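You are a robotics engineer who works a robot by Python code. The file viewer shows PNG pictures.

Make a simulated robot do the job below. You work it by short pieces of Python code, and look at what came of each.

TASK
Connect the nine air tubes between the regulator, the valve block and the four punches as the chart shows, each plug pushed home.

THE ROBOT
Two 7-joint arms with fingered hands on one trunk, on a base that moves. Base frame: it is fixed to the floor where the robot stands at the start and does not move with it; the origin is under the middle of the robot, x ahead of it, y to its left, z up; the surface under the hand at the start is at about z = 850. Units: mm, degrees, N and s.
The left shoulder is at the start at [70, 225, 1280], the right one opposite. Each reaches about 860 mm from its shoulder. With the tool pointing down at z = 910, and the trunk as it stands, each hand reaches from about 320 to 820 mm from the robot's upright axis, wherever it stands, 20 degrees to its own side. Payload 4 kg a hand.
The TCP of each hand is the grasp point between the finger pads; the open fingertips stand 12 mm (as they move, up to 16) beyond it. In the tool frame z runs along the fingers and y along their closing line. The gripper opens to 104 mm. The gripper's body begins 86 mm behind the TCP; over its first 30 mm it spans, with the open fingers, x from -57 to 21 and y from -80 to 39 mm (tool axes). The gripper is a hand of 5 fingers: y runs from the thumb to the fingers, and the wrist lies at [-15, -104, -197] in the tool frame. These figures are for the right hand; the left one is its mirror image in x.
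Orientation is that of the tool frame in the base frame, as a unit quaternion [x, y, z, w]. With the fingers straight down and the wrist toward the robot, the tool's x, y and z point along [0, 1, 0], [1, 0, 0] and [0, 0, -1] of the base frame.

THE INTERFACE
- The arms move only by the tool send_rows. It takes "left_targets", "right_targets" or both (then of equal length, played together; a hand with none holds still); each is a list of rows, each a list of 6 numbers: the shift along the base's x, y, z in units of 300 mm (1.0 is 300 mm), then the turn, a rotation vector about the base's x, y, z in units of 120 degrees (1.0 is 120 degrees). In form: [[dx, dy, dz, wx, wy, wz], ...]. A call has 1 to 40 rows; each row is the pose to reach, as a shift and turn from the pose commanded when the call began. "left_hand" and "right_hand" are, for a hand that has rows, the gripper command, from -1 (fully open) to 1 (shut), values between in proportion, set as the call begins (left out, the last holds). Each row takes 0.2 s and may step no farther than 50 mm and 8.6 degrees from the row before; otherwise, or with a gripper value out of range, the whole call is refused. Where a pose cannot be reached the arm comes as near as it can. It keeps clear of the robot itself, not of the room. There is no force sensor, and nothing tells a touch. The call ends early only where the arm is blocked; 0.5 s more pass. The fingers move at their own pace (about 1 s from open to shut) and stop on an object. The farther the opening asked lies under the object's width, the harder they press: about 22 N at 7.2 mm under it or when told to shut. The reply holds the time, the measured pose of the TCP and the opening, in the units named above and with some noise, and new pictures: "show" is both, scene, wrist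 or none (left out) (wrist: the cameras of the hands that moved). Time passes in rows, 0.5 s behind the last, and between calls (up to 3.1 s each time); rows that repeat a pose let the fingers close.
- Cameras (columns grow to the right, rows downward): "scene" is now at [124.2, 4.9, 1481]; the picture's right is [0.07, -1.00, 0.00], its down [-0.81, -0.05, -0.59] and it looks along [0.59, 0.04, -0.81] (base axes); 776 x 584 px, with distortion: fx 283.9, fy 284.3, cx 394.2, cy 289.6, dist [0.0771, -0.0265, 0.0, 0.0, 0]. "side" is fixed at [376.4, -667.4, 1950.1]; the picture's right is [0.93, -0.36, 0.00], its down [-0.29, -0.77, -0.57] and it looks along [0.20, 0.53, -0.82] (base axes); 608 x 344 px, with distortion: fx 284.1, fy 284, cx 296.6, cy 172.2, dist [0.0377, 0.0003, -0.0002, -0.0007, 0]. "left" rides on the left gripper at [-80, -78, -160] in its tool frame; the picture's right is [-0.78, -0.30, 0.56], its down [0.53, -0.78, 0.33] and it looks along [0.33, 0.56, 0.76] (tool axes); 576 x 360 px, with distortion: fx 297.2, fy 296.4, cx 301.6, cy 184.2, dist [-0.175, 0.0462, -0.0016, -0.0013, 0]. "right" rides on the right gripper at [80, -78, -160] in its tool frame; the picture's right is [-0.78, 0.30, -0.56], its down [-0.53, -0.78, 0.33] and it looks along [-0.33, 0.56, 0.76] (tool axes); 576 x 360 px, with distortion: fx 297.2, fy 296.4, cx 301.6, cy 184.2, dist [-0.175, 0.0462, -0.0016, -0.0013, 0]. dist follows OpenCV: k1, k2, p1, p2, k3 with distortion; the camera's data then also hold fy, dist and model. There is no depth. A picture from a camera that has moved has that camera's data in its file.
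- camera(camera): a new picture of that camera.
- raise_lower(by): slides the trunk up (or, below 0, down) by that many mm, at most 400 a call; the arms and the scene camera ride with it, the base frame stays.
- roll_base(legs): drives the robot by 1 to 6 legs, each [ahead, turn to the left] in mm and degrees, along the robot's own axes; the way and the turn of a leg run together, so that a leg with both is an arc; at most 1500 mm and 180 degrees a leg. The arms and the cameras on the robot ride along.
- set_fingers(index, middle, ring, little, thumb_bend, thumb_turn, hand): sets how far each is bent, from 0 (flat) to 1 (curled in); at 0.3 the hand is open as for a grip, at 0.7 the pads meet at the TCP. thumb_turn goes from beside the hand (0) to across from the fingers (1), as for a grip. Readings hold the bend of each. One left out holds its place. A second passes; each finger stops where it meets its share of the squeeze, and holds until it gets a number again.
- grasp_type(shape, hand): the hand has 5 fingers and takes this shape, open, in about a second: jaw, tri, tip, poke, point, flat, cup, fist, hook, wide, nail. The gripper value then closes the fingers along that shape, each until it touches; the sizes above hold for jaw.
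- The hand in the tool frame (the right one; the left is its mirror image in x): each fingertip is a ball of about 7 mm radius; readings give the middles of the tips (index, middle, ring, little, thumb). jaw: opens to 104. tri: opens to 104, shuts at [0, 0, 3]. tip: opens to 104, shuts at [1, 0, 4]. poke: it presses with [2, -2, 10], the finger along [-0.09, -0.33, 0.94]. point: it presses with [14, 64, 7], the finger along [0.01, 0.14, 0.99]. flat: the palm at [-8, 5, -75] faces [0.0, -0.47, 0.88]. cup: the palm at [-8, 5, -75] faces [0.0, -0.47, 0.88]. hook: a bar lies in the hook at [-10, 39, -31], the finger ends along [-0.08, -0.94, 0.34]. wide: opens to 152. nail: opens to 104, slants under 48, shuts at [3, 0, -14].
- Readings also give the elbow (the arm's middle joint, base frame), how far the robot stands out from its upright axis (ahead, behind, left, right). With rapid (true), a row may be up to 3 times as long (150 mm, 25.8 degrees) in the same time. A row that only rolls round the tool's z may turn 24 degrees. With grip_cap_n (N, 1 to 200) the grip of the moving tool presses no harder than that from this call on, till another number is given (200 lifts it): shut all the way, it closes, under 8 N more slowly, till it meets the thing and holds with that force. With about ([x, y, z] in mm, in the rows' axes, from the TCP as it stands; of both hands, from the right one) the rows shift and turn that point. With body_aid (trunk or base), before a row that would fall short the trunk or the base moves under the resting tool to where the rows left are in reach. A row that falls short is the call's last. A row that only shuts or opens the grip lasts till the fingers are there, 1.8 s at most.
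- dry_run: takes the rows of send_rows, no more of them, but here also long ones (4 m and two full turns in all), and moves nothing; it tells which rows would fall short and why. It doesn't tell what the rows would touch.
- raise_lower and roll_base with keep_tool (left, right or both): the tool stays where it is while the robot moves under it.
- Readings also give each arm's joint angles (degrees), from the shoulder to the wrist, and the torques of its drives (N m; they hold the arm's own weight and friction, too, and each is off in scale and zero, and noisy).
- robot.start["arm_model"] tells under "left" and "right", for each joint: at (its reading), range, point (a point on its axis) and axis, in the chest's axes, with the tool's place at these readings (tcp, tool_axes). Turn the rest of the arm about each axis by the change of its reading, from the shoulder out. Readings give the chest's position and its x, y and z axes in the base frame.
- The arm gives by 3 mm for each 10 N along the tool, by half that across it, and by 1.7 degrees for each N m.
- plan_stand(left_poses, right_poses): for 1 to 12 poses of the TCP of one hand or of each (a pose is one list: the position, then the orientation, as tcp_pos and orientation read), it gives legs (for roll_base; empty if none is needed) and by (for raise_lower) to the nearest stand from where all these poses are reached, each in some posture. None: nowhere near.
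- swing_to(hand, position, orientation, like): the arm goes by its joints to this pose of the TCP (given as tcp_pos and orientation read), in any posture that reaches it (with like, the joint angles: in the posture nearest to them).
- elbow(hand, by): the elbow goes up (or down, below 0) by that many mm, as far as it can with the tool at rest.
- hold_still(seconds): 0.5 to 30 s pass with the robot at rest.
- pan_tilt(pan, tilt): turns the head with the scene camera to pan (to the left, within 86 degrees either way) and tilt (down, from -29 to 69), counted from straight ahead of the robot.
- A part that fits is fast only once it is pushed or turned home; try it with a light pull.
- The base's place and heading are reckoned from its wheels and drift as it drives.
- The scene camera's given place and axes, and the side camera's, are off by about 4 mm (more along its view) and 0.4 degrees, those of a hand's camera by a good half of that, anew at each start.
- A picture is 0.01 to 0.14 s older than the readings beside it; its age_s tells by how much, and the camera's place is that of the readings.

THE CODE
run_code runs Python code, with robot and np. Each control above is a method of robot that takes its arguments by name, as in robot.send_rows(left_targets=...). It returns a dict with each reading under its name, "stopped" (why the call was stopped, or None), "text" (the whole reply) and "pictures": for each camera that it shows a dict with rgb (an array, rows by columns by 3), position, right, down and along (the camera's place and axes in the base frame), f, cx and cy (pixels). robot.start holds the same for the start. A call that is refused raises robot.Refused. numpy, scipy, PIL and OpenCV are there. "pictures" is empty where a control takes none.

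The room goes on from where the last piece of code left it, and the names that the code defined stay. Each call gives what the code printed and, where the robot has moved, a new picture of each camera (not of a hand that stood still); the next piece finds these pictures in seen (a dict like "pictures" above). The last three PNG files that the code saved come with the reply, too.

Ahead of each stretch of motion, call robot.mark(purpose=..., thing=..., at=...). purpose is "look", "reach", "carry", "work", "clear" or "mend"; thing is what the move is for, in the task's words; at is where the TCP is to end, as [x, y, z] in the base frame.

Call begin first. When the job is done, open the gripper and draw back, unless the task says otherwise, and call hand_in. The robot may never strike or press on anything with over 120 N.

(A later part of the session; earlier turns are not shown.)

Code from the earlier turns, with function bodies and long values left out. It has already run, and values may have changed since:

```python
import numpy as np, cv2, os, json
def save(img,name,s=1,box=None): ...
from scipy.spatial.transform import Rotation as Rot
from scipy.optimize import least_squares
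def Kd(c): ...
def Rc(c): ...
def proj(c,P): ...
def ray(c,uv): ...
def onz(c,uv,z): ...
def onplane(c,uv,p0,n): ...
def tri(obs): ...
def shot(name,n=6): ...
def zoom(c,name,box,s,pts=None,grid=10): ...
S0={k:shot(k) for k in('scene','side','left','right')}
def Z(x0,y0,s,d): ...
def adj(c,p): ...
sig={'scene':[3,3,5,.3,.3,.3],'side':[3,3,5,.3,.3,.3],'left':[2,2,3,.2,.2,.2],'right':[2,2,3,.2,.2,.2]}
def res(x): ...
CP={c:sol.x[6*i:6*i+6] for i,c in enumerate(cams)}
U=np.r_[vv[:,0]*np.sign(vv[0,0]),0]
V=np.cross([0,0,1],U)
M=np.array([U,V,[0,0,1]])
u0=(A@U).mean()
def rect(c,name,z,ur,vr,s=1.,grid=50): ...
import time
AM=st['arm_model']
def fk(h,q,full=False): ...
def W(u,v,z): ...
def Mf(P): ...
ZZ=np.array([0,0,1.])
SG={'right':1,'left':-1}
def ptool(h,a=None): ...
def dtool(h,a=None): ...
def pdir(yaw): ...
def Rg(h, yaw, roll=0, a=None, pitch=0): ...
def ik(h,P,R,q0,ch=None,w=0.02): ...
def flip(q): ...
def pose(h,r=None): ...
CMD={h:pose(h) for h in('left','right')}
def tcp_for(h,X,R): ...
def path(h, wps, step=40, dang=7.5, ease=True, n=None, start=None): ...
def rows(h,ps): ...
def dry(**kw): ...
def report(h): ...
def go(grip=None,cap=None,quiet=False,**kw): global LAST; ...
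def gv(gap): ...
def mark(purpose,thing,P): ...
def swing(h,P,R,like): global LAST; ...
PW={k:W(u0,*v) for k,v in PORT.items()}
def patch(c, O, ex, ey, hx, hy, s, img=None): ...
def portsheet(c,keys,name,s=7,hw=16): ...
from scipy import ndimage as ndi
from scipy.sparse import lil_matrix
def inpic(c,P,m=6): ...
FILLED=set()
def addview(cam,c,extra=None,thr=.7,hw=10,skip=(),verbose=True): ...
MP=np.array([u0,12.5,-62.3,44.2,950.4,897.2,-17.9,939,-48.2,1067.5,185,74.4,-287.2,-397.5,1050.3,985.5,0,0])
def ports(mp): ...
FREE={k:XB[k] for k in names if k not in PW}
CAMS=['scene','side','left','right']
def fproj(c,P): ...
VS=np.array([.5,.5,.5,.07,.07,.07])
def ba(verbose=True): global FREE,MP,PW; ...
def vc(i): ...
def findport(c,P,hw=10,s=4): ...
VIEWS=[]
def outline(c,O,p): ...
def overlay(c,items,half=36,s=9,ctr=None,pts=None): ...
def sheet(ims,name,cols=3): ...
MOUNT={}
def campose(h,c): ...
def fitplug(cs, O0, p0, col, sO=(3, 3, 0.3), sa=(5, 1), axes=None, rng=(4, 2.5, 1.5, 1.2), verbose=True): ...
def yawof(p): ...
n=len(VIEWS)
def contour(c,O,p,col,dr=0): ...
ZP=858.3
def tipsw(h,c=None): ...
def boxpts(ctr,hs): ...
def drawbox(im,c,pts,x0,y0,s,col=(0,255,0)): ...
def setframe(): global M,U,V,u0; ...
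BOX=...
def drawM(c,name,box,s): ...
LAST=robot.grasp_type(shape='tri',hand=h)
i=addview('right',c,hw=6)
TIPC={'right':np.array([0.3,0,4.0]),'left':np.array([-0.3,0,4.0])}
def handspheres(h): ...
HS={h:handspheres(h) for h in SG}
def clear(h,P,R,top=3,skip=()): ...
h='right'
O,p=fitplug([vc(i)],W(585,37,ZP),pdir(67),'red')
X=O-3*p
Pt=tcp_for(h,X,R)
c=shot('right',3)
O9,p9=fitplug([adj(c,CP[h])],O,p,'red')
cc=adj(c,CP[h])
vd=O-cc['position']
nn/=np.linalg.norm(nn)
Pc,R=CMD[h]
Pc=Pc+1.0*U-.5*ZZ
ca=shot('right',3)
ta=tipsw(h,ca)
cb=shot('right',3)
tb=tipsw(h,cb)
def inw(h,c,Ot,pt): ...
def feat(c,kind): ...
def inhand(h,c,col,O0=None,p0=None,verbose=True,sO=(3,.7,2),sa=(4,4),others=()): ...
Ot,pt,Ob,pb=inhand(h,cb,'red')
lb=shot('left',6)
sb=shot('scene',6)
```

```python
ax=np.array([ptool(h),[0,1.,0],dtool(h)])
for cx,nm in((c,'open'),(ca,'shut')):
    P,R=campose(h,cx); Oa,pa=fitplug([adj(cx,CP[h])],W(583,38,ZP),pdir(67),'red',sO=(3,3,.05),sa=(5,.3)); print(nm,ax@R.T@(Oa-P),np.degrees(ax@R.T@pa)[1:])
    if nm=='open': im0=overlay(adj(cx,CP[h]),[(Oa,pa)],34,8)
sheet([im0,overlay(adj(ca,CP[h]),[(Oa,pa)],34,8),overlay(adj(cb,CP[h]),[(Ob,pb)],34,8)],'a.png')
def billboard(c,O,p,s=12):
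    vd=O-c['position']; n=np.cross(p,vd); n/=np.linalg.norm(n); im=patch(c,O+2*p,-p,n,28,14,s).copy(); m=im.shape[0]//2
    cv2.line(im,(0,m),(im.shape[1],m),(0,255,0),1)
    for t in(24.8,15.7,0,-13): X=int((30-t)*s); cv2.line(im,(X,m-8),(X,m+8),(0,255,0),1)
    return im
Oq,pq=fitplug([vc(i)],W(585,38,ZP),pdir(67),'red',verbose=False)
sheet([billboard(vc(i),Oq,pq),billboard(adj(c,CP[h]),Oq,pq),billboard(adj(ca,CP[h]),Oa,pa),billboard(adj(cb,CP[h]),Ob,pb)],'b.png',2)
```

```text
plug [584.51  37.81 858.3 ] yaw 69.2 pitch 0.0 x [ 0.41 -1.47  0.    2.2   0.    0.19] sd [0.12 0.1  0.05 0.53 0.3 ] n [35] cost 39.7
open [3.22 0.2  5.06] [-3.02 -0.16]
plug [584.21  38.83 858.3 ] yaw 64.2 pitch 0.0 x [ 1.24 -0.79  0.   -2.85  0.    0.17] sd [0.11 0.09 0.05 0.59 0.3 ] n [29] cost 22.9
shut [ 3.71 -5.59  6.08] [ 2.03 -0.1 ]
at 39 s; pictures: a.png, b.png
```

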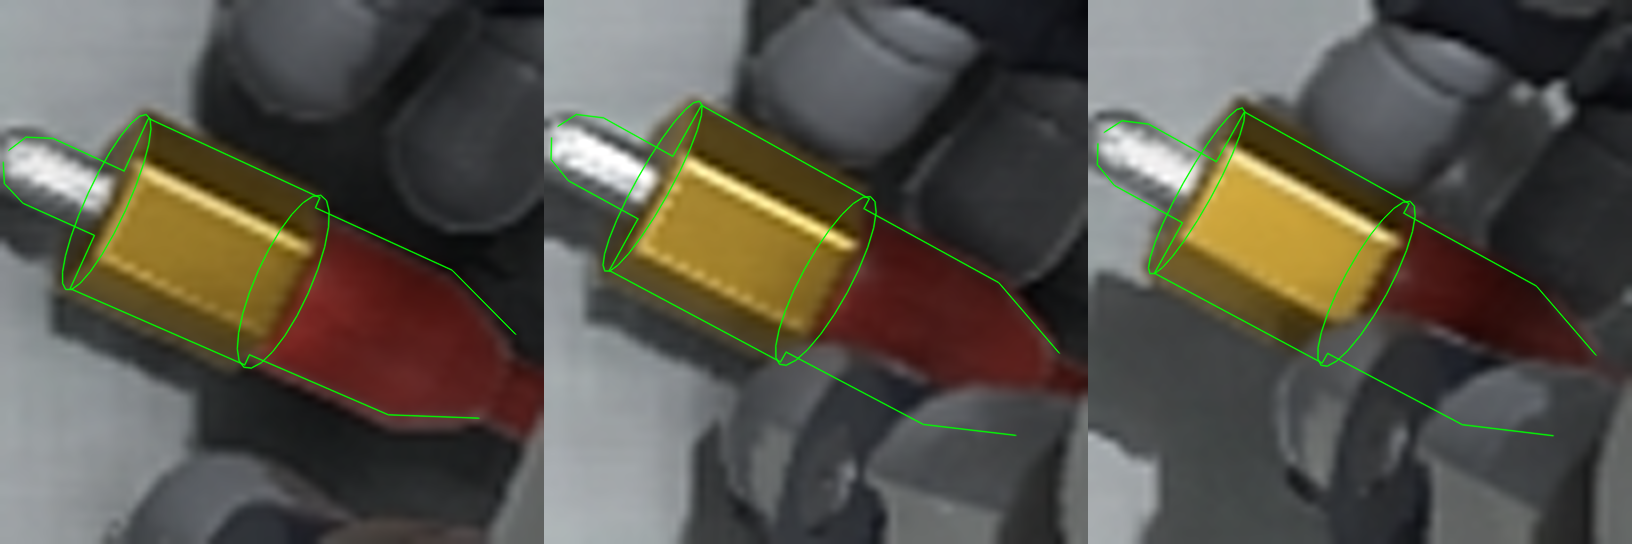

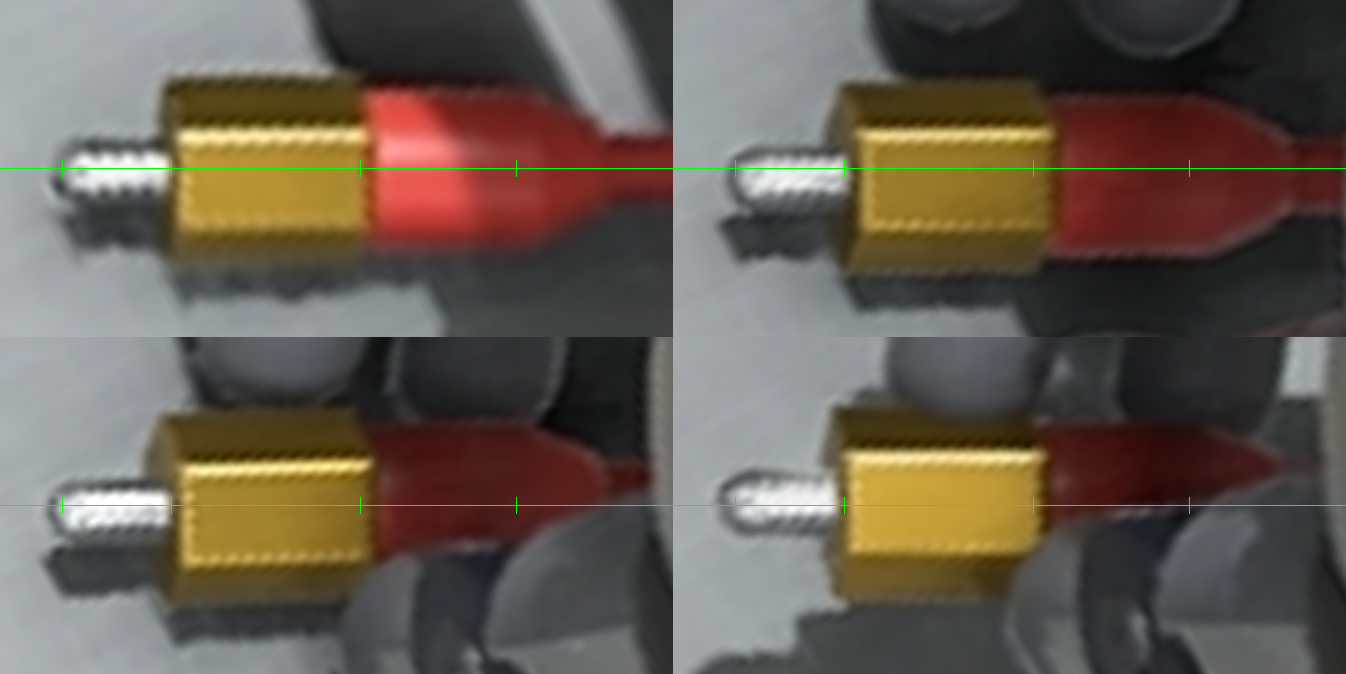

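```python
RB,RT=7.6,6.55; SB=16.3; STIP=26
PROF=[(-21,3.5),(-13.5,6.55),(0,6.55),(0.01,7.7),(SB,7.7),(SB+.01,2.6),(23.5,2.6),(25.2,1.8),(26,.4)]
def billboard(c,O,p,s=11,pts=None,x0=44,hh=15):
    vd=O-c['position']; n=np.cross(p,vd); n/=np.linalg.norm(n); ctr=(x0-22)/2; hx=(x0+22)/2
    im=patch(c,O+ctr*p,-p,n,hx,hh,s).copy(); m=im.shape[0]//2
    for a,b in((x0,27),(-15,-22)): cv2.line(im,(int((x0-a)*s),m),(int((x0-b)*s),m),(0,255,0),1)
    for t in(STIP,SB,0,-13.5): X=int((x0-t)*s); cv2.drawMarker(im,(X,m),(0,255,0),cv2.MARKER_CROSS,9,1)
    for sg in(-1,1):
        for t,r in((3,7.7),(13,7.7),(-4,6.55),(-12,6.55),(21,2.6)): cv2.line(im,(int((x0-t)*s)-5,int(m+sg*r*s)),(int((x0-t)*s)+5,int(m+sg*r*s)),(0,255,0),1)
    if pts is not None:
        for Q in pts:
            Qp=onplane(c,proj(c,Q),O,np.cross(p,n))[0]-O; cv2.drawMarker(im,(int((x0-Qp@p)*s),int(m+Qp@n*s)),(255,0,255),cv2.MARKER_TILTED_CROSS,9,1)
    return im
h='right'; ax=np.array([ptool(h),[0,1.,0],dtool(h)]); Ot=np.array([2.6,-3.5,6.5])@ax
Rin=Rg(h,0,20); Opre=PW['P']-U*(STIP+22)
mark('carry','red tube plug to port P',PW['P']-U*19)
Pp=Opre-Rin@Ot
ps=path(h,[(W(582,15,925),Rg(h,42,8)),(W(592,-12,947),Rg(h,12,17)),(Pp,Rin)],step=20,dang=6)
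print(len(ps),dry(right=ps)[:200],min(clear(h,*q)[0] for q in ps))
go(right=ps); print(LAST['right_fingertips'])
cb=shot('right',5); i=addview('right',cb,hw=6); ba(False)
Ot,pt,Ob,pb=inhand(h,cb,'red',Ot,sO=(3,3,.3),sa=(6,.5))
sheet([overlay(adj(cb,CP[h]),[(Ob,pb)],60,5,ctr=Ob+20*pb,pts=[PW['P']]),billboard(adj(cb,CP[h]),Ob,pb,pts=[PW['P']],x0=60,s=10)],'a.png')
```

```text
13 every row is in reach
right fingertips at the last pose, as now bent (base frame): [[618.0, 104.0, 939.0], [599.0, 103.0, 937.0], [580.0, 89.0, 1003.0], [568.0, 86.0, 1007.0], [606.0, 124.0, 947.0]] (23.2, 'reg', 0)
right: uvz [620.42 -23.94 944.7 ] err [ 1.63  0.85 -0.34] rot [-0.17  0.09 -0.21] gap 6.6 q [74, -18, -82, 37, 53, -92, 136] chest z 1280.2
[[9.1, 7.3, 2.7], [-9.1, 10.1, 4.6], [-24.5, -4.3, -65.5], [-36.6, -6.5, -69.3], [-3.7, -12.4, 1.2]]
right 0 {}
plug [621.59 -18.92 940.42] yaw 9.6 pitch 3.3 x [ -0.12  -1.79  -0.04 -10.45  -0.12  -0.06] sd [0.14 0.15 0.3  0.63 0.49] n [30] cost 31.3
right in hand (p,y,d): joint [ 2.48 -5.29  6.46] dir deg [-10.28  -0.12] | index [9.39 7.3  1.41] middle [-8.37 10.1   5.82] thumb [ -3.5 -12.4   1.7]
at 43 s; pictures: scene, right, side, a.png
```

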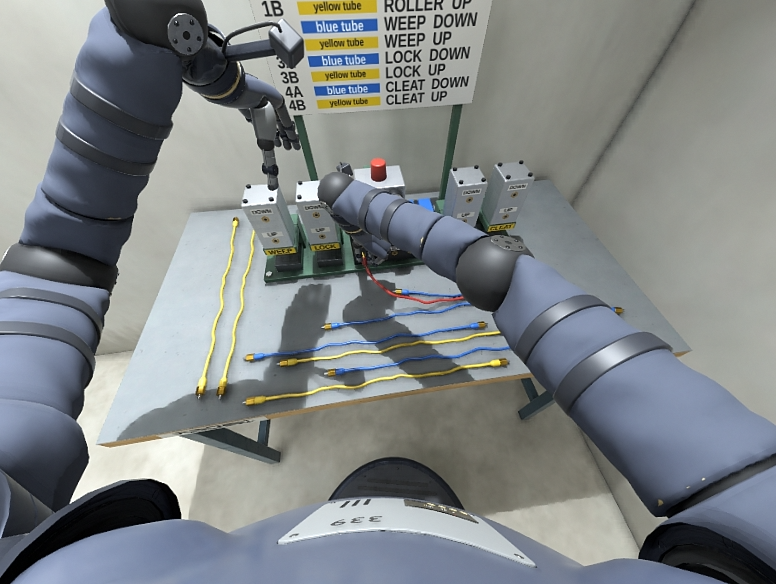

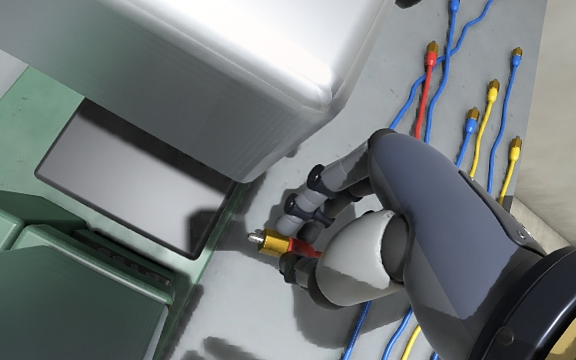

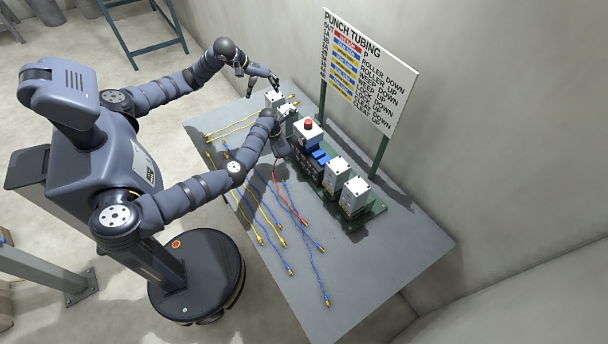

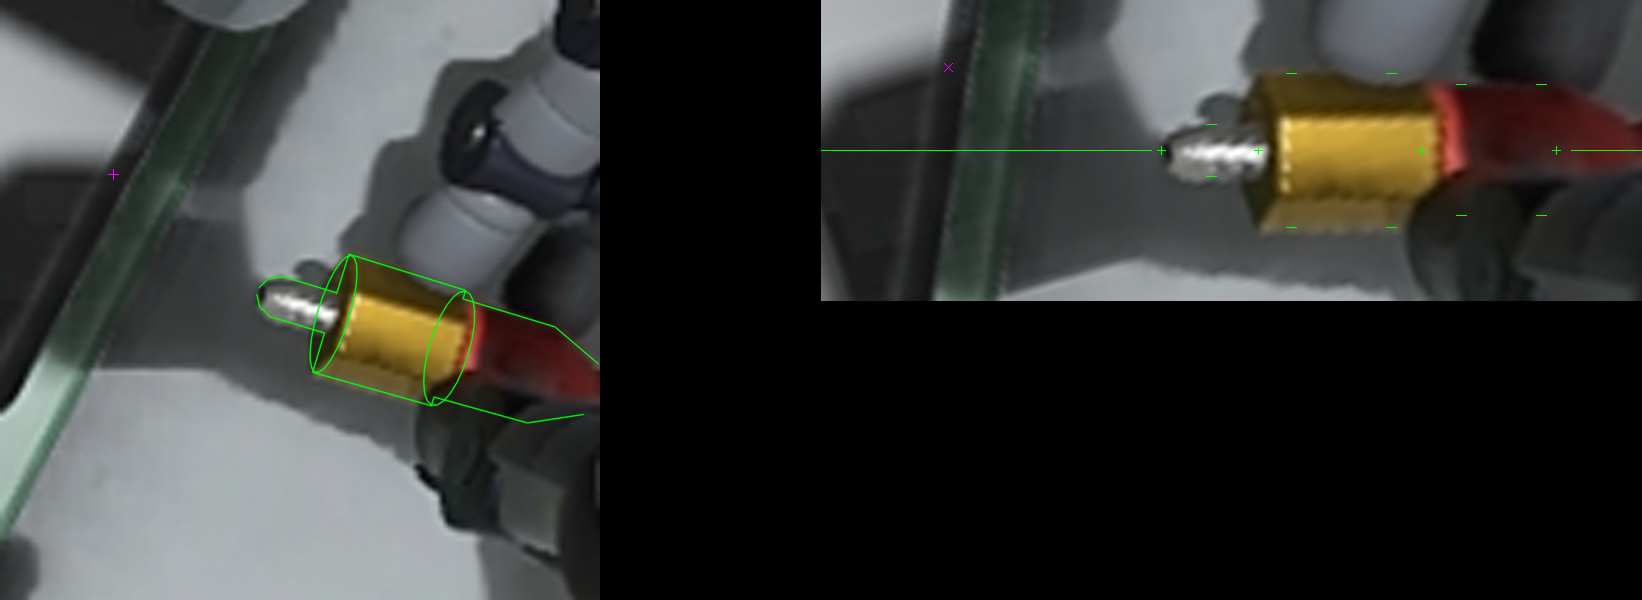

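```python
lb=shot('left',6); sb=shot('scene',6); sdb=shot('side',6)
sheet([overlay(adj(lb,CP['left']),[(Ob,pb)],40,6,pts=[PW['P']]),overlay(adj(sb,CP['scene']),[(Ob,pb)],24,10,pts=[PW['P']]),overlay(adj(sdb,CP['side']),[(Ob,pb)],24,10,pts=[PW['P']])],'a.png')
def alignR(R,pt,extra=0):
    p=R@pt; axv=np.cross(p,U); ang=np.arcsin(np.linalg.norm(axv)); return Rot.from_rotvec(axv/np.linalg.norm(axv)*ang*(1+extra)).as_matrix()@R
R2=alignR(CMD[h][1],pt); Pin=PW['P']-U*SB-R2@Ot
print(clear(h,Pin,R2),dry(right=path(h,[(Pin,R2)])))
zoom(sdb,'b.png',(60,0,330,344),3,grid=0);
```

```text
[(5.0, 'block', 31), (8.1, 'reg', 11), (19.5, 'gauge', 13)] right hand would fall short: row 1, 2 (row 1: the arm would meet the robot's body; short by 11.0 mm and 4.0 degrees; no clear posture reaches the last pose from here; it does with the base 100.0 mm ahead and 0.0 to the left; it does with the tool turned by [22.0, -20.0, -6.0] degrees about the base axes; with body_aid the robot looks for a place from which the rows are in reach)
right fingertips at the last pose, as now bent (base frame): [[649.0, 110.0, 940.0], [631.0, 109.0, 936.0], [611.0, 98.0, 1006.0], [598.0, 98.0, 1010.0], [636.0, 129.0, 947.0]]
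at 43 s; pictures: scene, side, a.png, b.png
```

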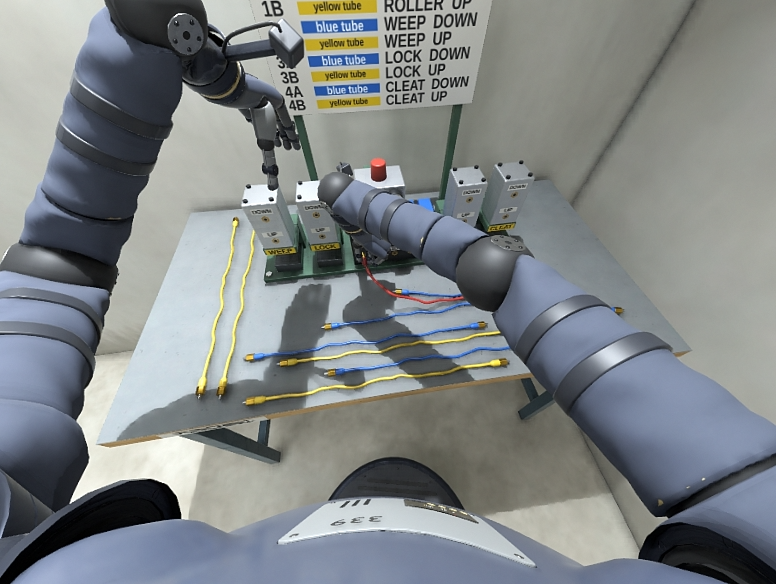

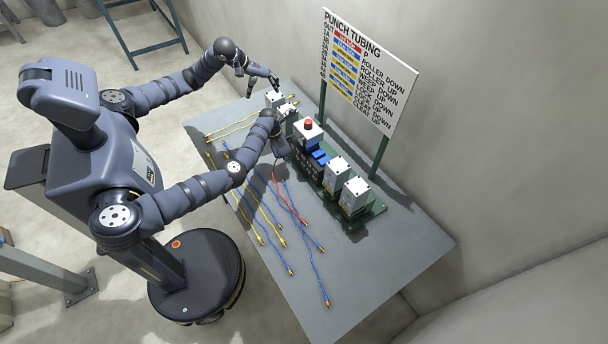

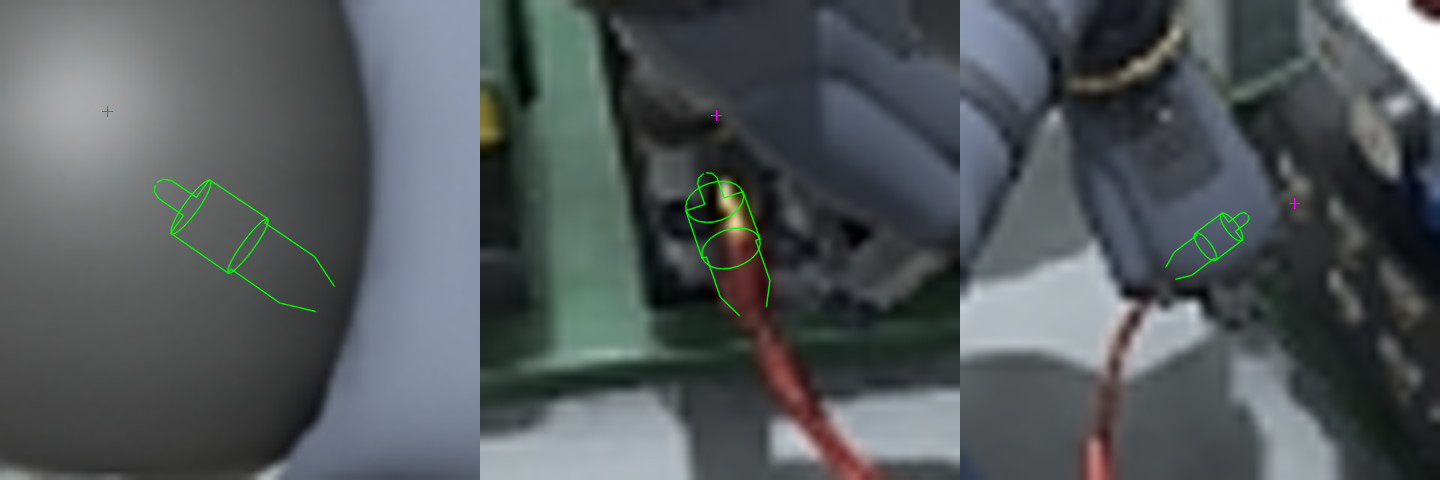

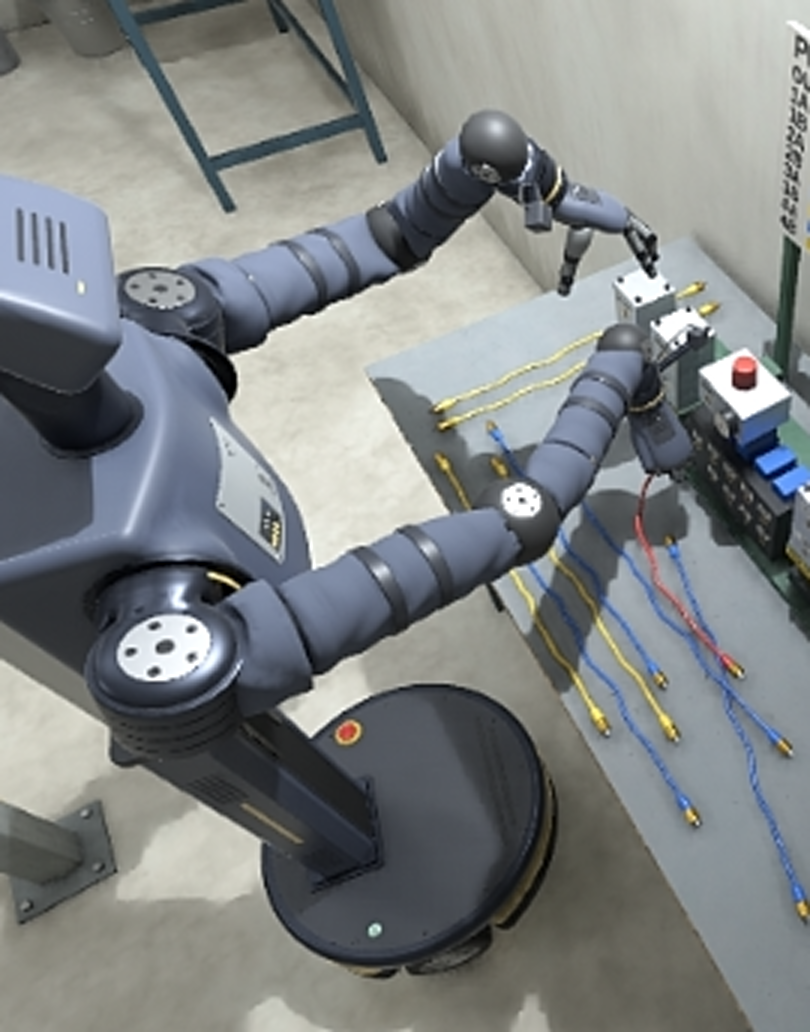

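```python
mark('carry','red tube plug to port P',PW['P']-U*19)
r=robot.roll_base(legs=[[90,0]],keep_tool='both'); LAST=r
print(r['stopped'],r['robot x, y, heading'],r['chest position'])
for hh in SG: print(report(hh))
print(LAST['right_fingertips'])
sb=shot('scene',6); lb=shot('left',6); cb=shot('right',5); sdb=shot('side',4)
for nm,cx in(('scene',sb),('left',lb),('right',cb)):
    cc=adj(cx,CP[nm]); o={}
    for k,P in PW.items():
        if inpic(cc,P) and -(cc['position']-P)@U/np.linalg.norm(cc['position']-P)>.12:
            uv,sc=findport(cc,P,10)
            if sc>.7: o[k]=(proj(cc,P)[0]-uv).round(1).tolist()
    print(nm,o)
Ot,pt,Ob,pb=inhand(h,cb,'red',Ot,pt,sO=(3,3,.3),sa=(6,.5))
```

```text
None [91.9, -2.5, 0.0] [88.3, 0.7, 1278.7]
right: uvz [617.68 -23.83 946.2 ] err [-1.11  0.95  1.16] rot [-0.19  0.05  0.02] gap 5.1 q [69, -8, -83, 69, 53, -103, 154] chest z 1278.7
left: uvz [ 603.18   90.07 1212.6 ] err [-0.27  2.01  1.  ] rot [0. 0. 0.] gap 103.5 q [67, 44, -33, 125, 59, -115, 52] chest z 1278.7
[[9.2, 6.7, 3.5], [-7.9, 9.1, 4.3], [-24.5, -4.3, -65.5], [-36.6, -6.5, -69.3], [-1.3, -14.1, 3.7]]
scene {'B2': [0.6, -0.3], 'B3': [0.2, -0.5], 'WD': [0.4, -0.4], 'WU': [0.2, -0.4], 'LD': [0.2, -0.2], 'LU': [0.3, -0.3], 'RD': [0.0, -0.4], 'CD': [-0.3, -0.2], 'CU': [-0.1, -0.3]}
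left {'A3': [0.6, -0.1], 'A4': [0.6, -0.6], 'OUT': [1.3, -1.7], 'WD': [0.6, -1.4], 'WU': [0.5, -1.3], 'LD': [0.7, -1.5], 'LU': [0.6, -1.2]}
right {}
plug [622.17 -18.79 942.33] yaw 7.1 pitch 2.5 x [ 2.06 -0.29  0.02  2.76  0.02  0.01] sd [0.13 0.15 0.3  0.57 0.48] n [27] cost 15.9
right in hand (p,y,d): joint [ 4.54 -5.58  6.48] dir deg [-7.57 -0.1 ] | index [9.6  6.7  2.19] middle [-7.22  9.1   5.36] thumb [ -0.77 -14.1    3.84]
at 45 s; pictures: scene, side
```

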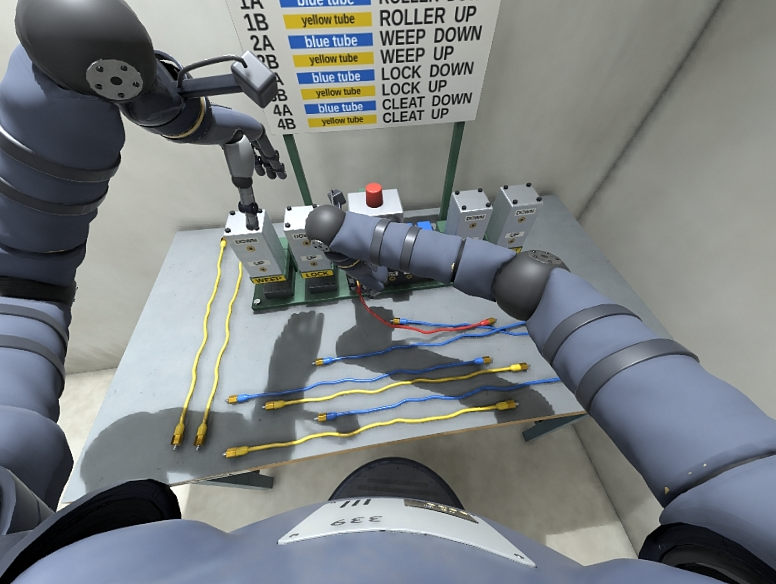

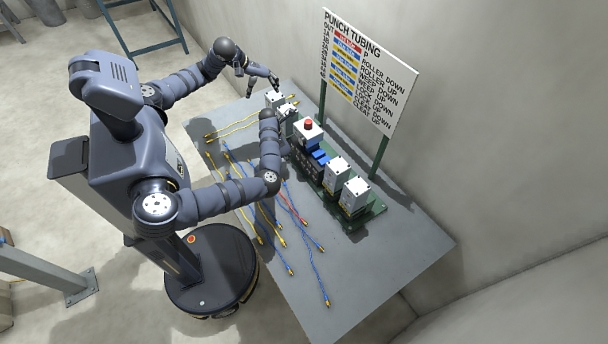

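```python
EP=[np.zeros(3)]
for v in VIEWS: v['ep']=0
def epx(c,e):
    if not e.any(): return c
    Rz=Rot.from_rotvec(ZZ*np.radians(e[2])).as_matrix(); c2=dict(c); ctr=np.array([600.,0,0])
    c2['position']=Rz@(c['position']-ctr)+ctr+np.array([e[0],e[1],0])
    for k in('right','down','along'): c2[k]=Rz@c[k]
    return c2
def fadj(c,p):
    if '_R' not in c: c['_R']=Rc(c)
    R=c['_R']; w=np.radians(p[3:6]); K=np.array([[0,-w[2],w[1]],[w[2],0,-w[0]],[-w[1],w[0],0]]); Rn=(np.eye(3)+K+K@K/2).T@R
    return dict(position=c['position']+p[:3]@R,right=Rn[0],down=Rn[1],along=Rn[2],f=c['f'],fy=c['fy'],cx=c['cx'],cy=c['cy'],dist=c['dist'])
from scipy.optimize._numdiff import approx_derivative, group_columns
def ba(verbose=True):
    global MP,PW,FREE
    for v in VIEWS: v.setdefault('ep',len(EP)-1)
    fn=[k for k in FREE if sum(k in v['obs'] for v in VIEWS)>=2]; VV=[v for v in VIEWS if v['obs']]; nv=len(VV); nm=len(MP); ne=len(EP)-1
    x0=np.r_[MP,np.concatenate([CP[c] for c in CAMS]),np.concatenate([v['p'] for v in VV]),np.concatenate([FREE[k] for k in fn]),np.array(EP[:-1]).ravel()]
    i1=nm+24; i2=i1+6*nv; i3=i2+3*len(fn)
    def f(x,sp=False):
        X={**ports(x[:nm]),**dict(zip(fn,x[i2:i3].reshape(-1,3)))}; r=[x[16:18]/.3]; S=[[16],[17]]; ee=np.r_[x[i3:],0,0,0].reshape(-1,3)
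        for i in range(ne): r.append((ee[i]-ee[i+1])/[8,8,.8]); S+=[[i3+3*i+j]+([i3+3*i+3+j] if i<ne-1 else []) for j in range(3)]
        for i,c in enumerate(CAMS): r.append(x[nm+6*i:nm+6*i+6]/sig[c]); S+=[[nm+6*i+j] for j in range(6)]
        for i,v in enumerate(VV):
            ci=nm+6*CAMS.index(v['cam']); p=x[i1+6*i:i1+6*i+6]; ks=[k for k in v['obs'] if k in X]
            r.append(p/(VS*(.05 if v['cam']=='side' else 1)))
            if sp: S+=[[i1+6*i+j] for j in range(6)]
            if not ks: continue
            cc=epx(fadj(v['c'],x[ci:ci+6]+p),ee[v['ep']]); e=fproj(cc,np.array([X[k] for k in ks]))-np.array([v['obs'][k] for k in ks])
            w=np.array([.25 if k in PW else .5 for k in ks])[:,None]; v['e']=dict(zip(ks,e)); e=(e/w).ravel()
            r.append(np.sign(e)*np.sqrt(2*4*(np.sqrt(1+e*e/4)-1)))
            if sp:
                el=list(range(i3+3*v['ep'],i3+3*v['ep']+3)) if v['ep']<ne else []
                for k in ks: S+=2*[el+list(range(ci,ci+6))+list(range(i1+6*i,i1+6*i+6))+(list(range(nm)) if k in PW else list(range(i2+3*fn.index(k),i2+3*fn.index(k)+3)))]
        return S if sp else np.concatenate(r)
    S=f(x0,True); Sp=lil_matrix((len(S),len(x0)))
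    for i,s in enumerate(S): Sp[i,s]=1
    gr=group_columns(Sp); x=x0.copy()
    for it in range(10):
        J=approx_derivative(f,x,method='2-point',abs_step=1e-4,sparsity=(Sp,gr)); H=(J.T@J).toarray()+1e-6*np.eye(len(x)); dx=np.linalg.solve(H,-J.T@f(x)); x+=dx
        if np.abs(dx).max()<.02: break
    r=f(x); MP=x[:nm]; PW=ports(MP)
    for i,c in enumerate(CAMS): CP[c]=x[nm+6*i:nm+6*i+6]
    for i,v in enumerate(VV): v['p']=x[i1+6*i:i1+6*i+6]
    FREE.update(zip(fn,x[i2:i3].reshape(-1,3)))
    for i in range(ne): EP[i]=x[i3+3*i:i3+3*i+3]
    setframe(); setboxes()
    if verbose:
        print('rms',np.sqrt(np.mean(r**2)).round(2),'MP',MP[:10],'EP',EP[-2:-1],'L',CP['left'],'R',CP['right'],'last',VIEWS[-1]['p'])
def setboxes():
    global BOX
    dv=MP[2]+63.0; du=MP[0]-669.4
    BOX={'block':(u0,770,-223,4,863,989),'reg':(u0,750,-131,-25,1052,1103),'gauge':(u0-20,u0,-125,-89,1057,1094),'knob':(694+du,724+du,-92,-62,1103,1141),'sol':(686+du,760,-210,-48,989,1010),'plate':(652+du,860,-468,254,850,863)}
    BOX={k:(b[0],b[1],b[2]+dv,b[3]+dv,b[4],b[5]) for k,b in BOX.items()}
    for k,v in zip('WLRC',MP[10:14]): BOX[k]=(u0,741+du,v-35,v+35,945,1096); BOX[k+'die']=(680+du,760,v-33,v+33,863,945)
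def vc(i):
    v=VIEWS[i]; return epx(adj(v['c'],CP[v['cam']]+v['p']),EP[v.get('ep',len(EP)-1)])
EP.append(np.zeros(3))
addview('scene',sb,hw=6,verbose=False); addview('left',lb,hw=6,verbose=False); t0=time.time(); ba(); print(time.time()-t0)
def chest():
    return np.array(LAST['chest position'],float),np.array(LAST['chest axes'],float).T
def fkw(h,q,full=False):
    c,Rch=chest(); o=fk(h,q,full)
    return (c+Rch@o[0],Rch@o[1])+((c+o[2]@Rch.T,) if full else ())
def camat(h,P,R):
    t,Rm=MOUNT[h]; c=dict(S0[h]); c={k:c[k] for k in('f','fy','cx','cy','dist')}; c['position']=P+R@t; c['right'],c['down'],c['along']=Rm@R.T; return c
def armsph(h,q=None):
    q=LAST[h+'_joint angles'] if q is None else q; P,R,pts=fkw(h,q,True); S=[np.c_[P+HS[h][:,:3]@R.T,HS[h][:,3]]]
    S.append([[*(pts[3]+(pts[5]-pts[3])*f),42] for f in np.linspace(0,.9,7)]); S.append([[*(pts[1]+(pts[3]-pts[1])*f),50] for f in np.linspace(.3,.9,4)])
    return np.vstack(S)
def lookpose(h,T,Cw,zmin=930,umax=640,other=None,wq=.25,wc=1.,q0=None):
    q0=np.array(LAST[h+'_joint angles'],float) if q0 is None else np.array(q0,float); lo,hi=np.array(AM[h]['range']).T; lo=lo+10;hi=hi-10; lo[1]=max(lo[1],-8); lo[3]=25; hi[3]=128
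    oth=armsph('left' if h=='right' else 'right') if other is None else other; c0,Rch=chest()
    def f(q):
        P,R=fkw(h,q); c=camat(h,P,R); X=np.array([c['right'],c['down'],c['along']])@(T-c['position']); X/=np.linalg.norm(X)
        S=armsph(h,q); Cm=S[:,:3]@M.T; xs=X[0]*-SG[h]/max(X[2],.2); ys=X[1]/max(X[2],.2)
        dd=np.linalg.norm(S[:,None,:3]-oth[None,:,:3],axis=2)-S[:,None,3]-oth[None,:,3]
        Lc=(S[:,:3]-c0)@Rch; dch=np.linalg.norm(np.maximum(np.abs(Lc-[0,0,-60])-[170,150,200],0),axis=1)-S[:,3]
        pen=[np.maximum(zmin-(Cm[:,2]-S[:,3]),0).max(),(np.minimum(np.maximum(Cm[:,0]+S[:,3]-umax,0),np.maximum(1160-Cm[:,2]+S[:,3],0))*(np.abs(Cm[:,1]+106)<400)).max(),max(0,50-dd.min()),np.maximum(20-dch[:-4],0).max()]
        return np.r_[wc*(c['position']-Cw),400*max(0,.1-xs),400*max(0,xs-.7),400*max(0,abs(ys)-.42),400*max(0,.5-X[2]),3*np.array(pen),wq*(q-q0)]
    best=None
    for k in range(5):
        s=least_squares(f,np.clip(q0+(np.random.randn(7)*25 if k else 0),lo+1,hi-1),bounds=(lo,hi),max_nfev=60)
        if best is None or s.cost<best.cost: best=s
    q=best.x; P,R=fkw(h,q); c=camat(h,P,R)
    print('look q',q.round(0),'tcp',Mf(P),'cam',Mf(c['position']),'px',fproj(c,T[None]),'z',Mf(R[:,2]),'y',Mf(R[:,1]),'pen',best.fun[7:11])
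    return P,R,q
Pl,Rl,ql=lookpose('left',PW['P']-15*U,W(575,240,1070))
CMD['left']=(CMD['left'][0],CMD['left'][1])
ps=path('left',[(Pl,Rl)]); print(len(ps),dry(left=ps)[:300],min(clear('left',*q)[0] for q in ps))
```

```text
rms 0.44 MP [ 668.27   12.68  -62.33   44.    950.27  898.28  -18.39  940.18  -48.25 1066.87] EP [array([-1.28,  1.45,  0.04])] L [ 1.3   4.27 -2.14 -0.26  0.06  0.12] R [ 0.87 -0.1   5.08  0.07  0.19  0.13] last [ 0.21 -0.05 -0.01 -0.02 -0.    0.06]
0.9102916717529297
look q [-11.  20.  20. 116.  82. -97.  85.] tcp [490.44  91.47 976.47] cam [ 576.33  239.63 1071.51] px [[453.28  68.52]] z [-0.23 -0.97  0.03] y [ 0.33 -0.11 -0.94] pen [0.61 0.   0.   0.  ]
16 every row is in reach
left fingertips at the last pose, as now bent (base frame): [[484.0, 193.0, 925.0], [469.0, 192.0, 918.0], [453.0, 196.0, 911.0], [438.0, 215.0, 908.0], [438.0, 198.0, 1032.0]] (63.6, 'W', 16)
at 45 s; pictures: scene, side
```

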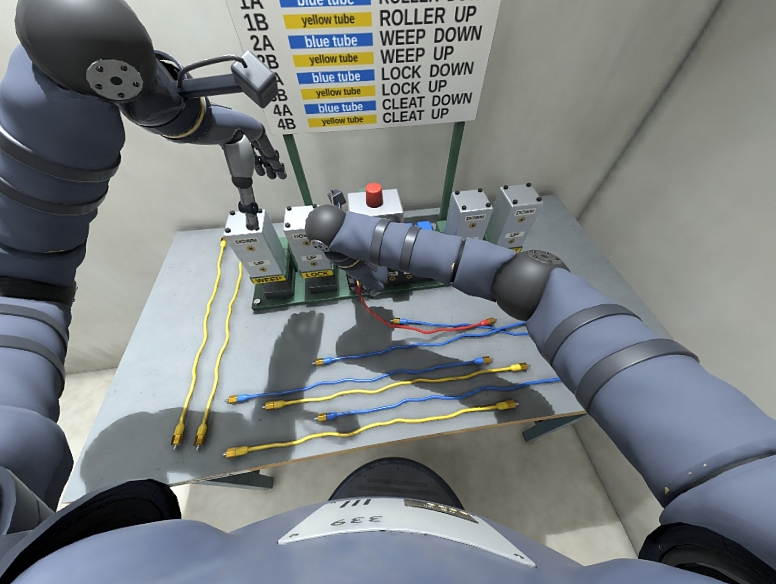

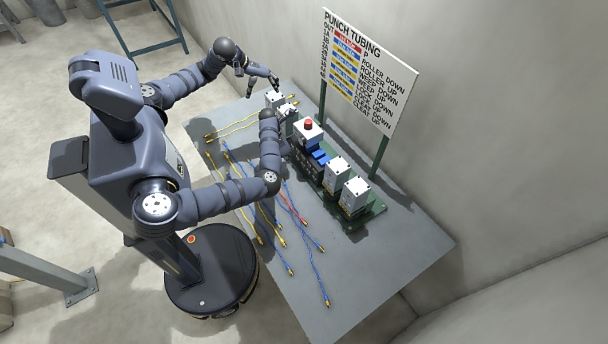

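```python
def lookpose(h,T,Cw,zmin=930,umax=640,other=None,wq=.08,wc=1.,q0=None,Rp=None,wr=.8):
    q0=np.array(LAST[h+'_joint angles'],float) if q0 is None else np.array(q0,float); lo,hi=np.array(AM[h]['range']).T; lo=lo+8;hi=hi-8; lo[1]=max(lo[1],-8); lo[3]=25; hi[3]=130
    Rp=Rg(h,90*SG[h]) if Rp is None else Rp
    oth=armsph('left' if h=='right' else 'right') if other is None else other; c0,Rch=chest()
    def f(q):
        P,R=fkw(h,q); c=camat(h,P,R); X=np.array([c['right'],c['down'],c['along']])@(T-c['position']); X/=np.linalg.norm(X)
        S=armsph(h,q); Cm=S[:,:3]@M.T; xs=X[0]*-SG[h]/max(X[2],.2); ys=X[1]/max(X[2],.2)
        dd=np.linalg.norm(S[:,None,:3]-oth[None,:,:3],axis=2)-S[:,None,3]-oth[None,:,3]
        Lc=(S[:,:3]-c0)@Rch; dch=np.linalg.norm(np.maximum(np.abs(Lc-[0,0,-60])-[170,150,200],0),axis=1)-S[:,3]
        pen=[np.maximum(zmin-(Cm[:,2]-S[:,3]),0).max(),(np.minimum(np.maximum(Cm[:,0]+S[:,3]-umax,0),np.maximum(1160-Cm[:,2]+S[:,3],0))*(np.abs(Cm[:,1]+106)<400)).max(),max(0,50-dd.min()),np.maximum(20-dch[:-4],0).max()]
        return np.r_[wc*(c['position']-Cw),400*max(0,.1-xs),400*max(0,xs-.72),400*max(0,abs(ys)-.44),400*max(0,.5-X[2]),3*np.array(pen),wq*(q-q0),wr*np.degrees(Rot.from_matrix(R@Rp.T).as_rotvec())]
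    best=None
    for k in range(5):
        s=least_squares(f,np.clip(q0+(np.random.randn(7)*25 if k else 0),lo+1,hi-1),bounds=(lo,hi),max_nfev=60)
        if best is None or s.cost<best.cost: best=s
    q=best.x; P,R=fkw(h,q); c=camat(h,P,R)
    print('look q',q.round(0),'tcp',Mf(P),'cam',Mf(c['position']),'px',fproj(c,T[None]),'z',Mf(R[:,2]),'y',Mf(R[:,1]),'pen',best.fun[7:11],'turn',np.linalg.norm(best.fun[-3:])/wr)
    return P,R,q
Pl,Rl,ql=lookpose('left',PW['P']-15*U,W(570,235,1095),zmin=915)
ps=path('left',[(Pl,Rl)]); print(len(ps),dry(left=ps)[:300],min(clear('left',*q)[0] for q in ps))
```

```text
look q [ -4.  30.  20. 110.  61. -84.  24.] tcp [584.99 196.73 931.2 ] cam [ 559.4   234.43 1121.69] px [[495.66  92.88]] z [-0.25 -0.6  -0.76] y [ 0.96 -0.06 -0.26] pen [8.71 3.45 0.   0.  ] turn 33.382828691371905
9 every row is in reach
left fingertips at the last pose, as now bent (base frame): [[584.0, 324.0, 918.0], [580.0, 336.0, 907.0], [577.0, 352.0, 899.0], [572.0, 375.0, 906.0], [471.0, 311.0, 946.0]] (24.0, 'W', 17)
at 45 s; pictures: scene, side
```

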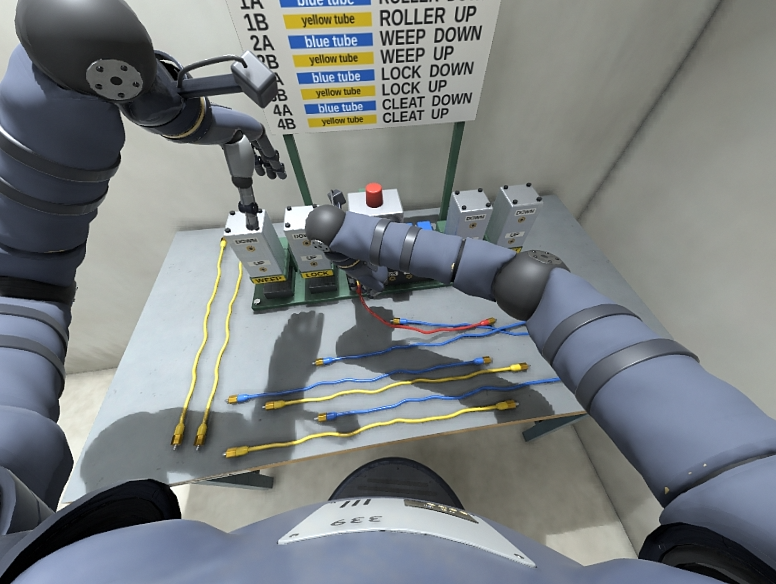

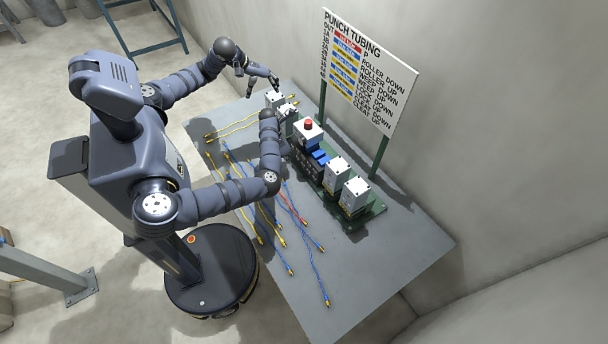

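```python
h='right'
mark('look','port P and the red plug, side view',Pl)
LAST=robot.grasp_type(shape='tri',hand='left')
R2=Rot.from_rotvec(ZZ*np.radians(-9.5)).as_matrix()@CMD[h][1]
tipt=Ot+pt*STIP
Pp=PW['P']-U*12-R2@tipt-.7*V
psl=path('left',[(W(565,170,1080),Rot.from_rotvec(Rot.from_matrix(Rl@CMD['left'][1].T).as_rotvec()*.6).as_matrix()@CMD['left'][1]),(Pl,Rl)])
psr=path(h,[(Pp,R2)],n=5)
print(clear(h,Pp,R2),dry(right=psr)[:100],dry(left=psl)[:100])
go(left=psl,right=psr,grip={'left':gv(32)})
cb=shot('right',5); lb=shot('left',8); i=addview('left',lb,hw=6); ba()
Ot,pt,Ob,pb=inhand(h,cb,'red',Ot,pt,sO=(3,3,.3),sa=(6,.5))
sheet([billboard(adj(cb,CP[h]),Ob,pb,pts=[PW['P']],x0=50,s=10),billboard(vc(i),Ob,pb,pts=[PW['P']],x0=50,s=10)],'a.png')
```

```text
[(17.1, 'reg', 0), (27.3, 'knob', 2), (30.6, 'block', 31)] every row is in reach
right fingertips at the last pose, as now bent (base frame): [[624.0, 108.0, 9 every row is in reach
left fingertips at the last pose, as now bent (base frame): [[585.0, 322.0, 92
left: uvz [586.87 199.9  930.9 ] err [ 1.88  3.16 -0.3 ] rot [-0.12  0.2  -0.12] gap 33.7 q [8, 82, -36, 109, 93, -30, 38] chest z 1279.7
right: uvz [624.5  -24.23 942.1 ] err [-0.1   0.35 -1.04] rot [-0.26  0.01  0.27] gap 5.0 q [73, -10, -88, 64, 60, -101, 164] chest z 1279.7
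left 5 {'A1': [-0.3, -0.8], 'A2': [-0.2, -1.1], 'P': [-0.2, -0.8], 'WU': [-2.7, -0.7], 'LU': [-1.3, -1.1]}
rms 0.45 MP [ 667.9    12.7   -63.56   44.01  950.64  898.63  -19.6   940.52  -49.42 1067.23] EP [array([-1.25,  0.7 ,  0.04])] L [ 1.06  4.14 -2.71 -0.25  0.13  0.08] R [ 1.15 -0.14  4.67  0.07  0.18  0.11] last [-0.29 -0.01 -0.39  0.02  0.03 -0.02]
plug [629.84 -20.44 938.86] yaw -1.9 pitch 2.5 x [ 0.1  -0.23  0.07 -0.19  0.2   0.  ] sd [0.14 0.15 0.3  0.55 0.48] n [26] cost 13.7
right in hand (p,y,d): joint [ 4.64 -5.81  6.55] dir deg [-7.75  0.1 ] | index [9.6  6.7  2.19] middle [-7.22  9.1   5.36] thumb [ -0.77 -14.1    3.84]
at 49 s; pictures: scene, right, left, side, a.png
```

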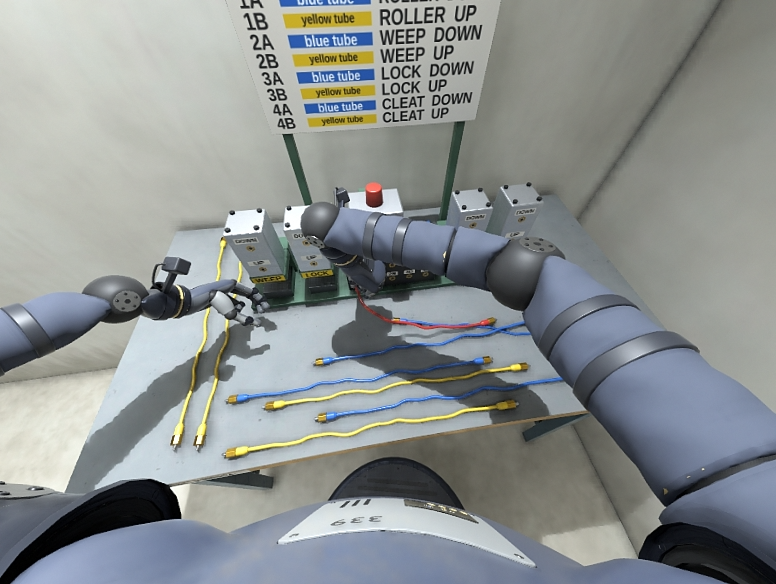

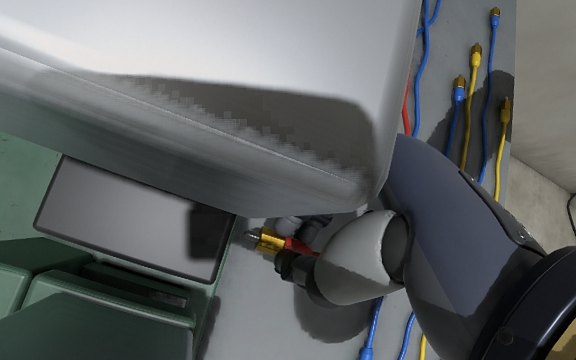

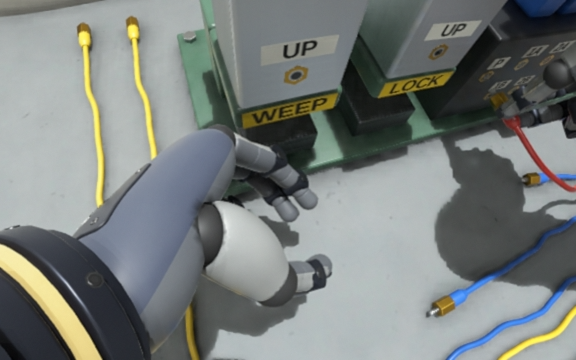

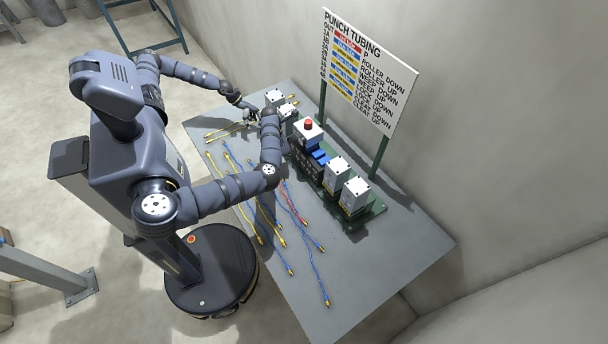

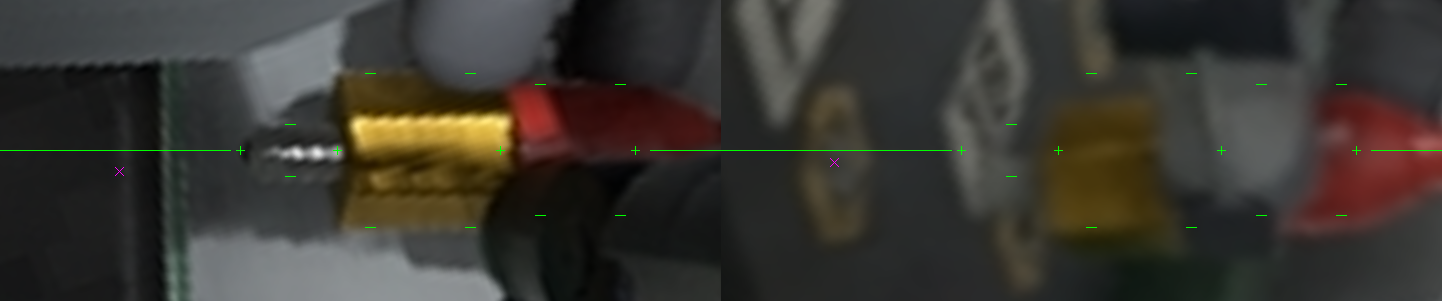

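```python
Ot2,pt2,Ob2,pb2=inhand(h,cb,'red',Ot+2*dtool(h)-.9*np.array([0,1,0]),pt,sO=(3,3,3),sa=(6,6),others=[vc(i)])
def miss(O,p,k):
    t=((PW[k]-O)@U)/(p@U); return Mf(O+p*t-PW[k])[1:],t
print(miss(Ob2,pb2,'P'))
pv=Mf(PW['P'])[1]
def topview(c):
    im=patch(c,W(u0+25,pv+10,989),-V,-U,40,45,6).copy()
    for dv in(20,25): cv2.line(im,(int((50-dv)*6),0),(int((50-dv)*6),540),(0,255,0),1)
    cv2.line(im,(0,70*6),(480,70*6),(0,255,0),1); return im
def frontview(c):
    im=patch(c,W(u0,pv+10,965),-V,-ZZ,40,45,6).copy()
    for dv in(0,20,25): cv2.line(im,(int((50-dv)*6),0),(int((50-dv)*6),540),(0,255,0),1)
    cv2.line(im,(0,21*6),(480,21*6),(0,255,0),1); return im
print([(j,v['cam'],len(v['obs'])) for j,v in enumerate(VIEWS)])
sheet([topview(adj(cb,CP[h])),topview(vc(8)),frontview(vc(9)),billboard(vc(i),Ob2,pb2,pts=[PW['P']],x0=50,s=7)],'a.png',4)
```

```text
plug [629.11 -20.48 936.79] yaw -1.7 pitch -2.0 x [-0.71  1.74 -0.1   1.32  4.37  0.1  -0.13] sd [0.12 0.12 0.13 0.68 0.64] n [26, 15] cost 23.1
right in hand (p,y,d): joint [ 3.93 -4.97  8.45] dir deg [-6.44  4.47] | index [9.6  6.7  2.19] middle [-7.22  9.1   5.36] thumb [ -0.77 -14.1    3.84]
(array([-2.02, -5.09]), np.float64(38.832217691152884))
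[(0, 'scene', 36), (1, 'side', 17), (2, 'left', 20), (3, 'right', 21), (4, 'right', 14), (5, 'scene', 17), (6, 'right', 16), (7, 'right', 11), (8, 'right', 1), (9, 'right', 10), (10, 'right', 10), (11, 'right', 7), (12, 'right', 0), (13, 'scene', 9), (14, 'left', 7), (15, 'left', 5)]
at 49 s; pictures: none, as the robot has not moved
```

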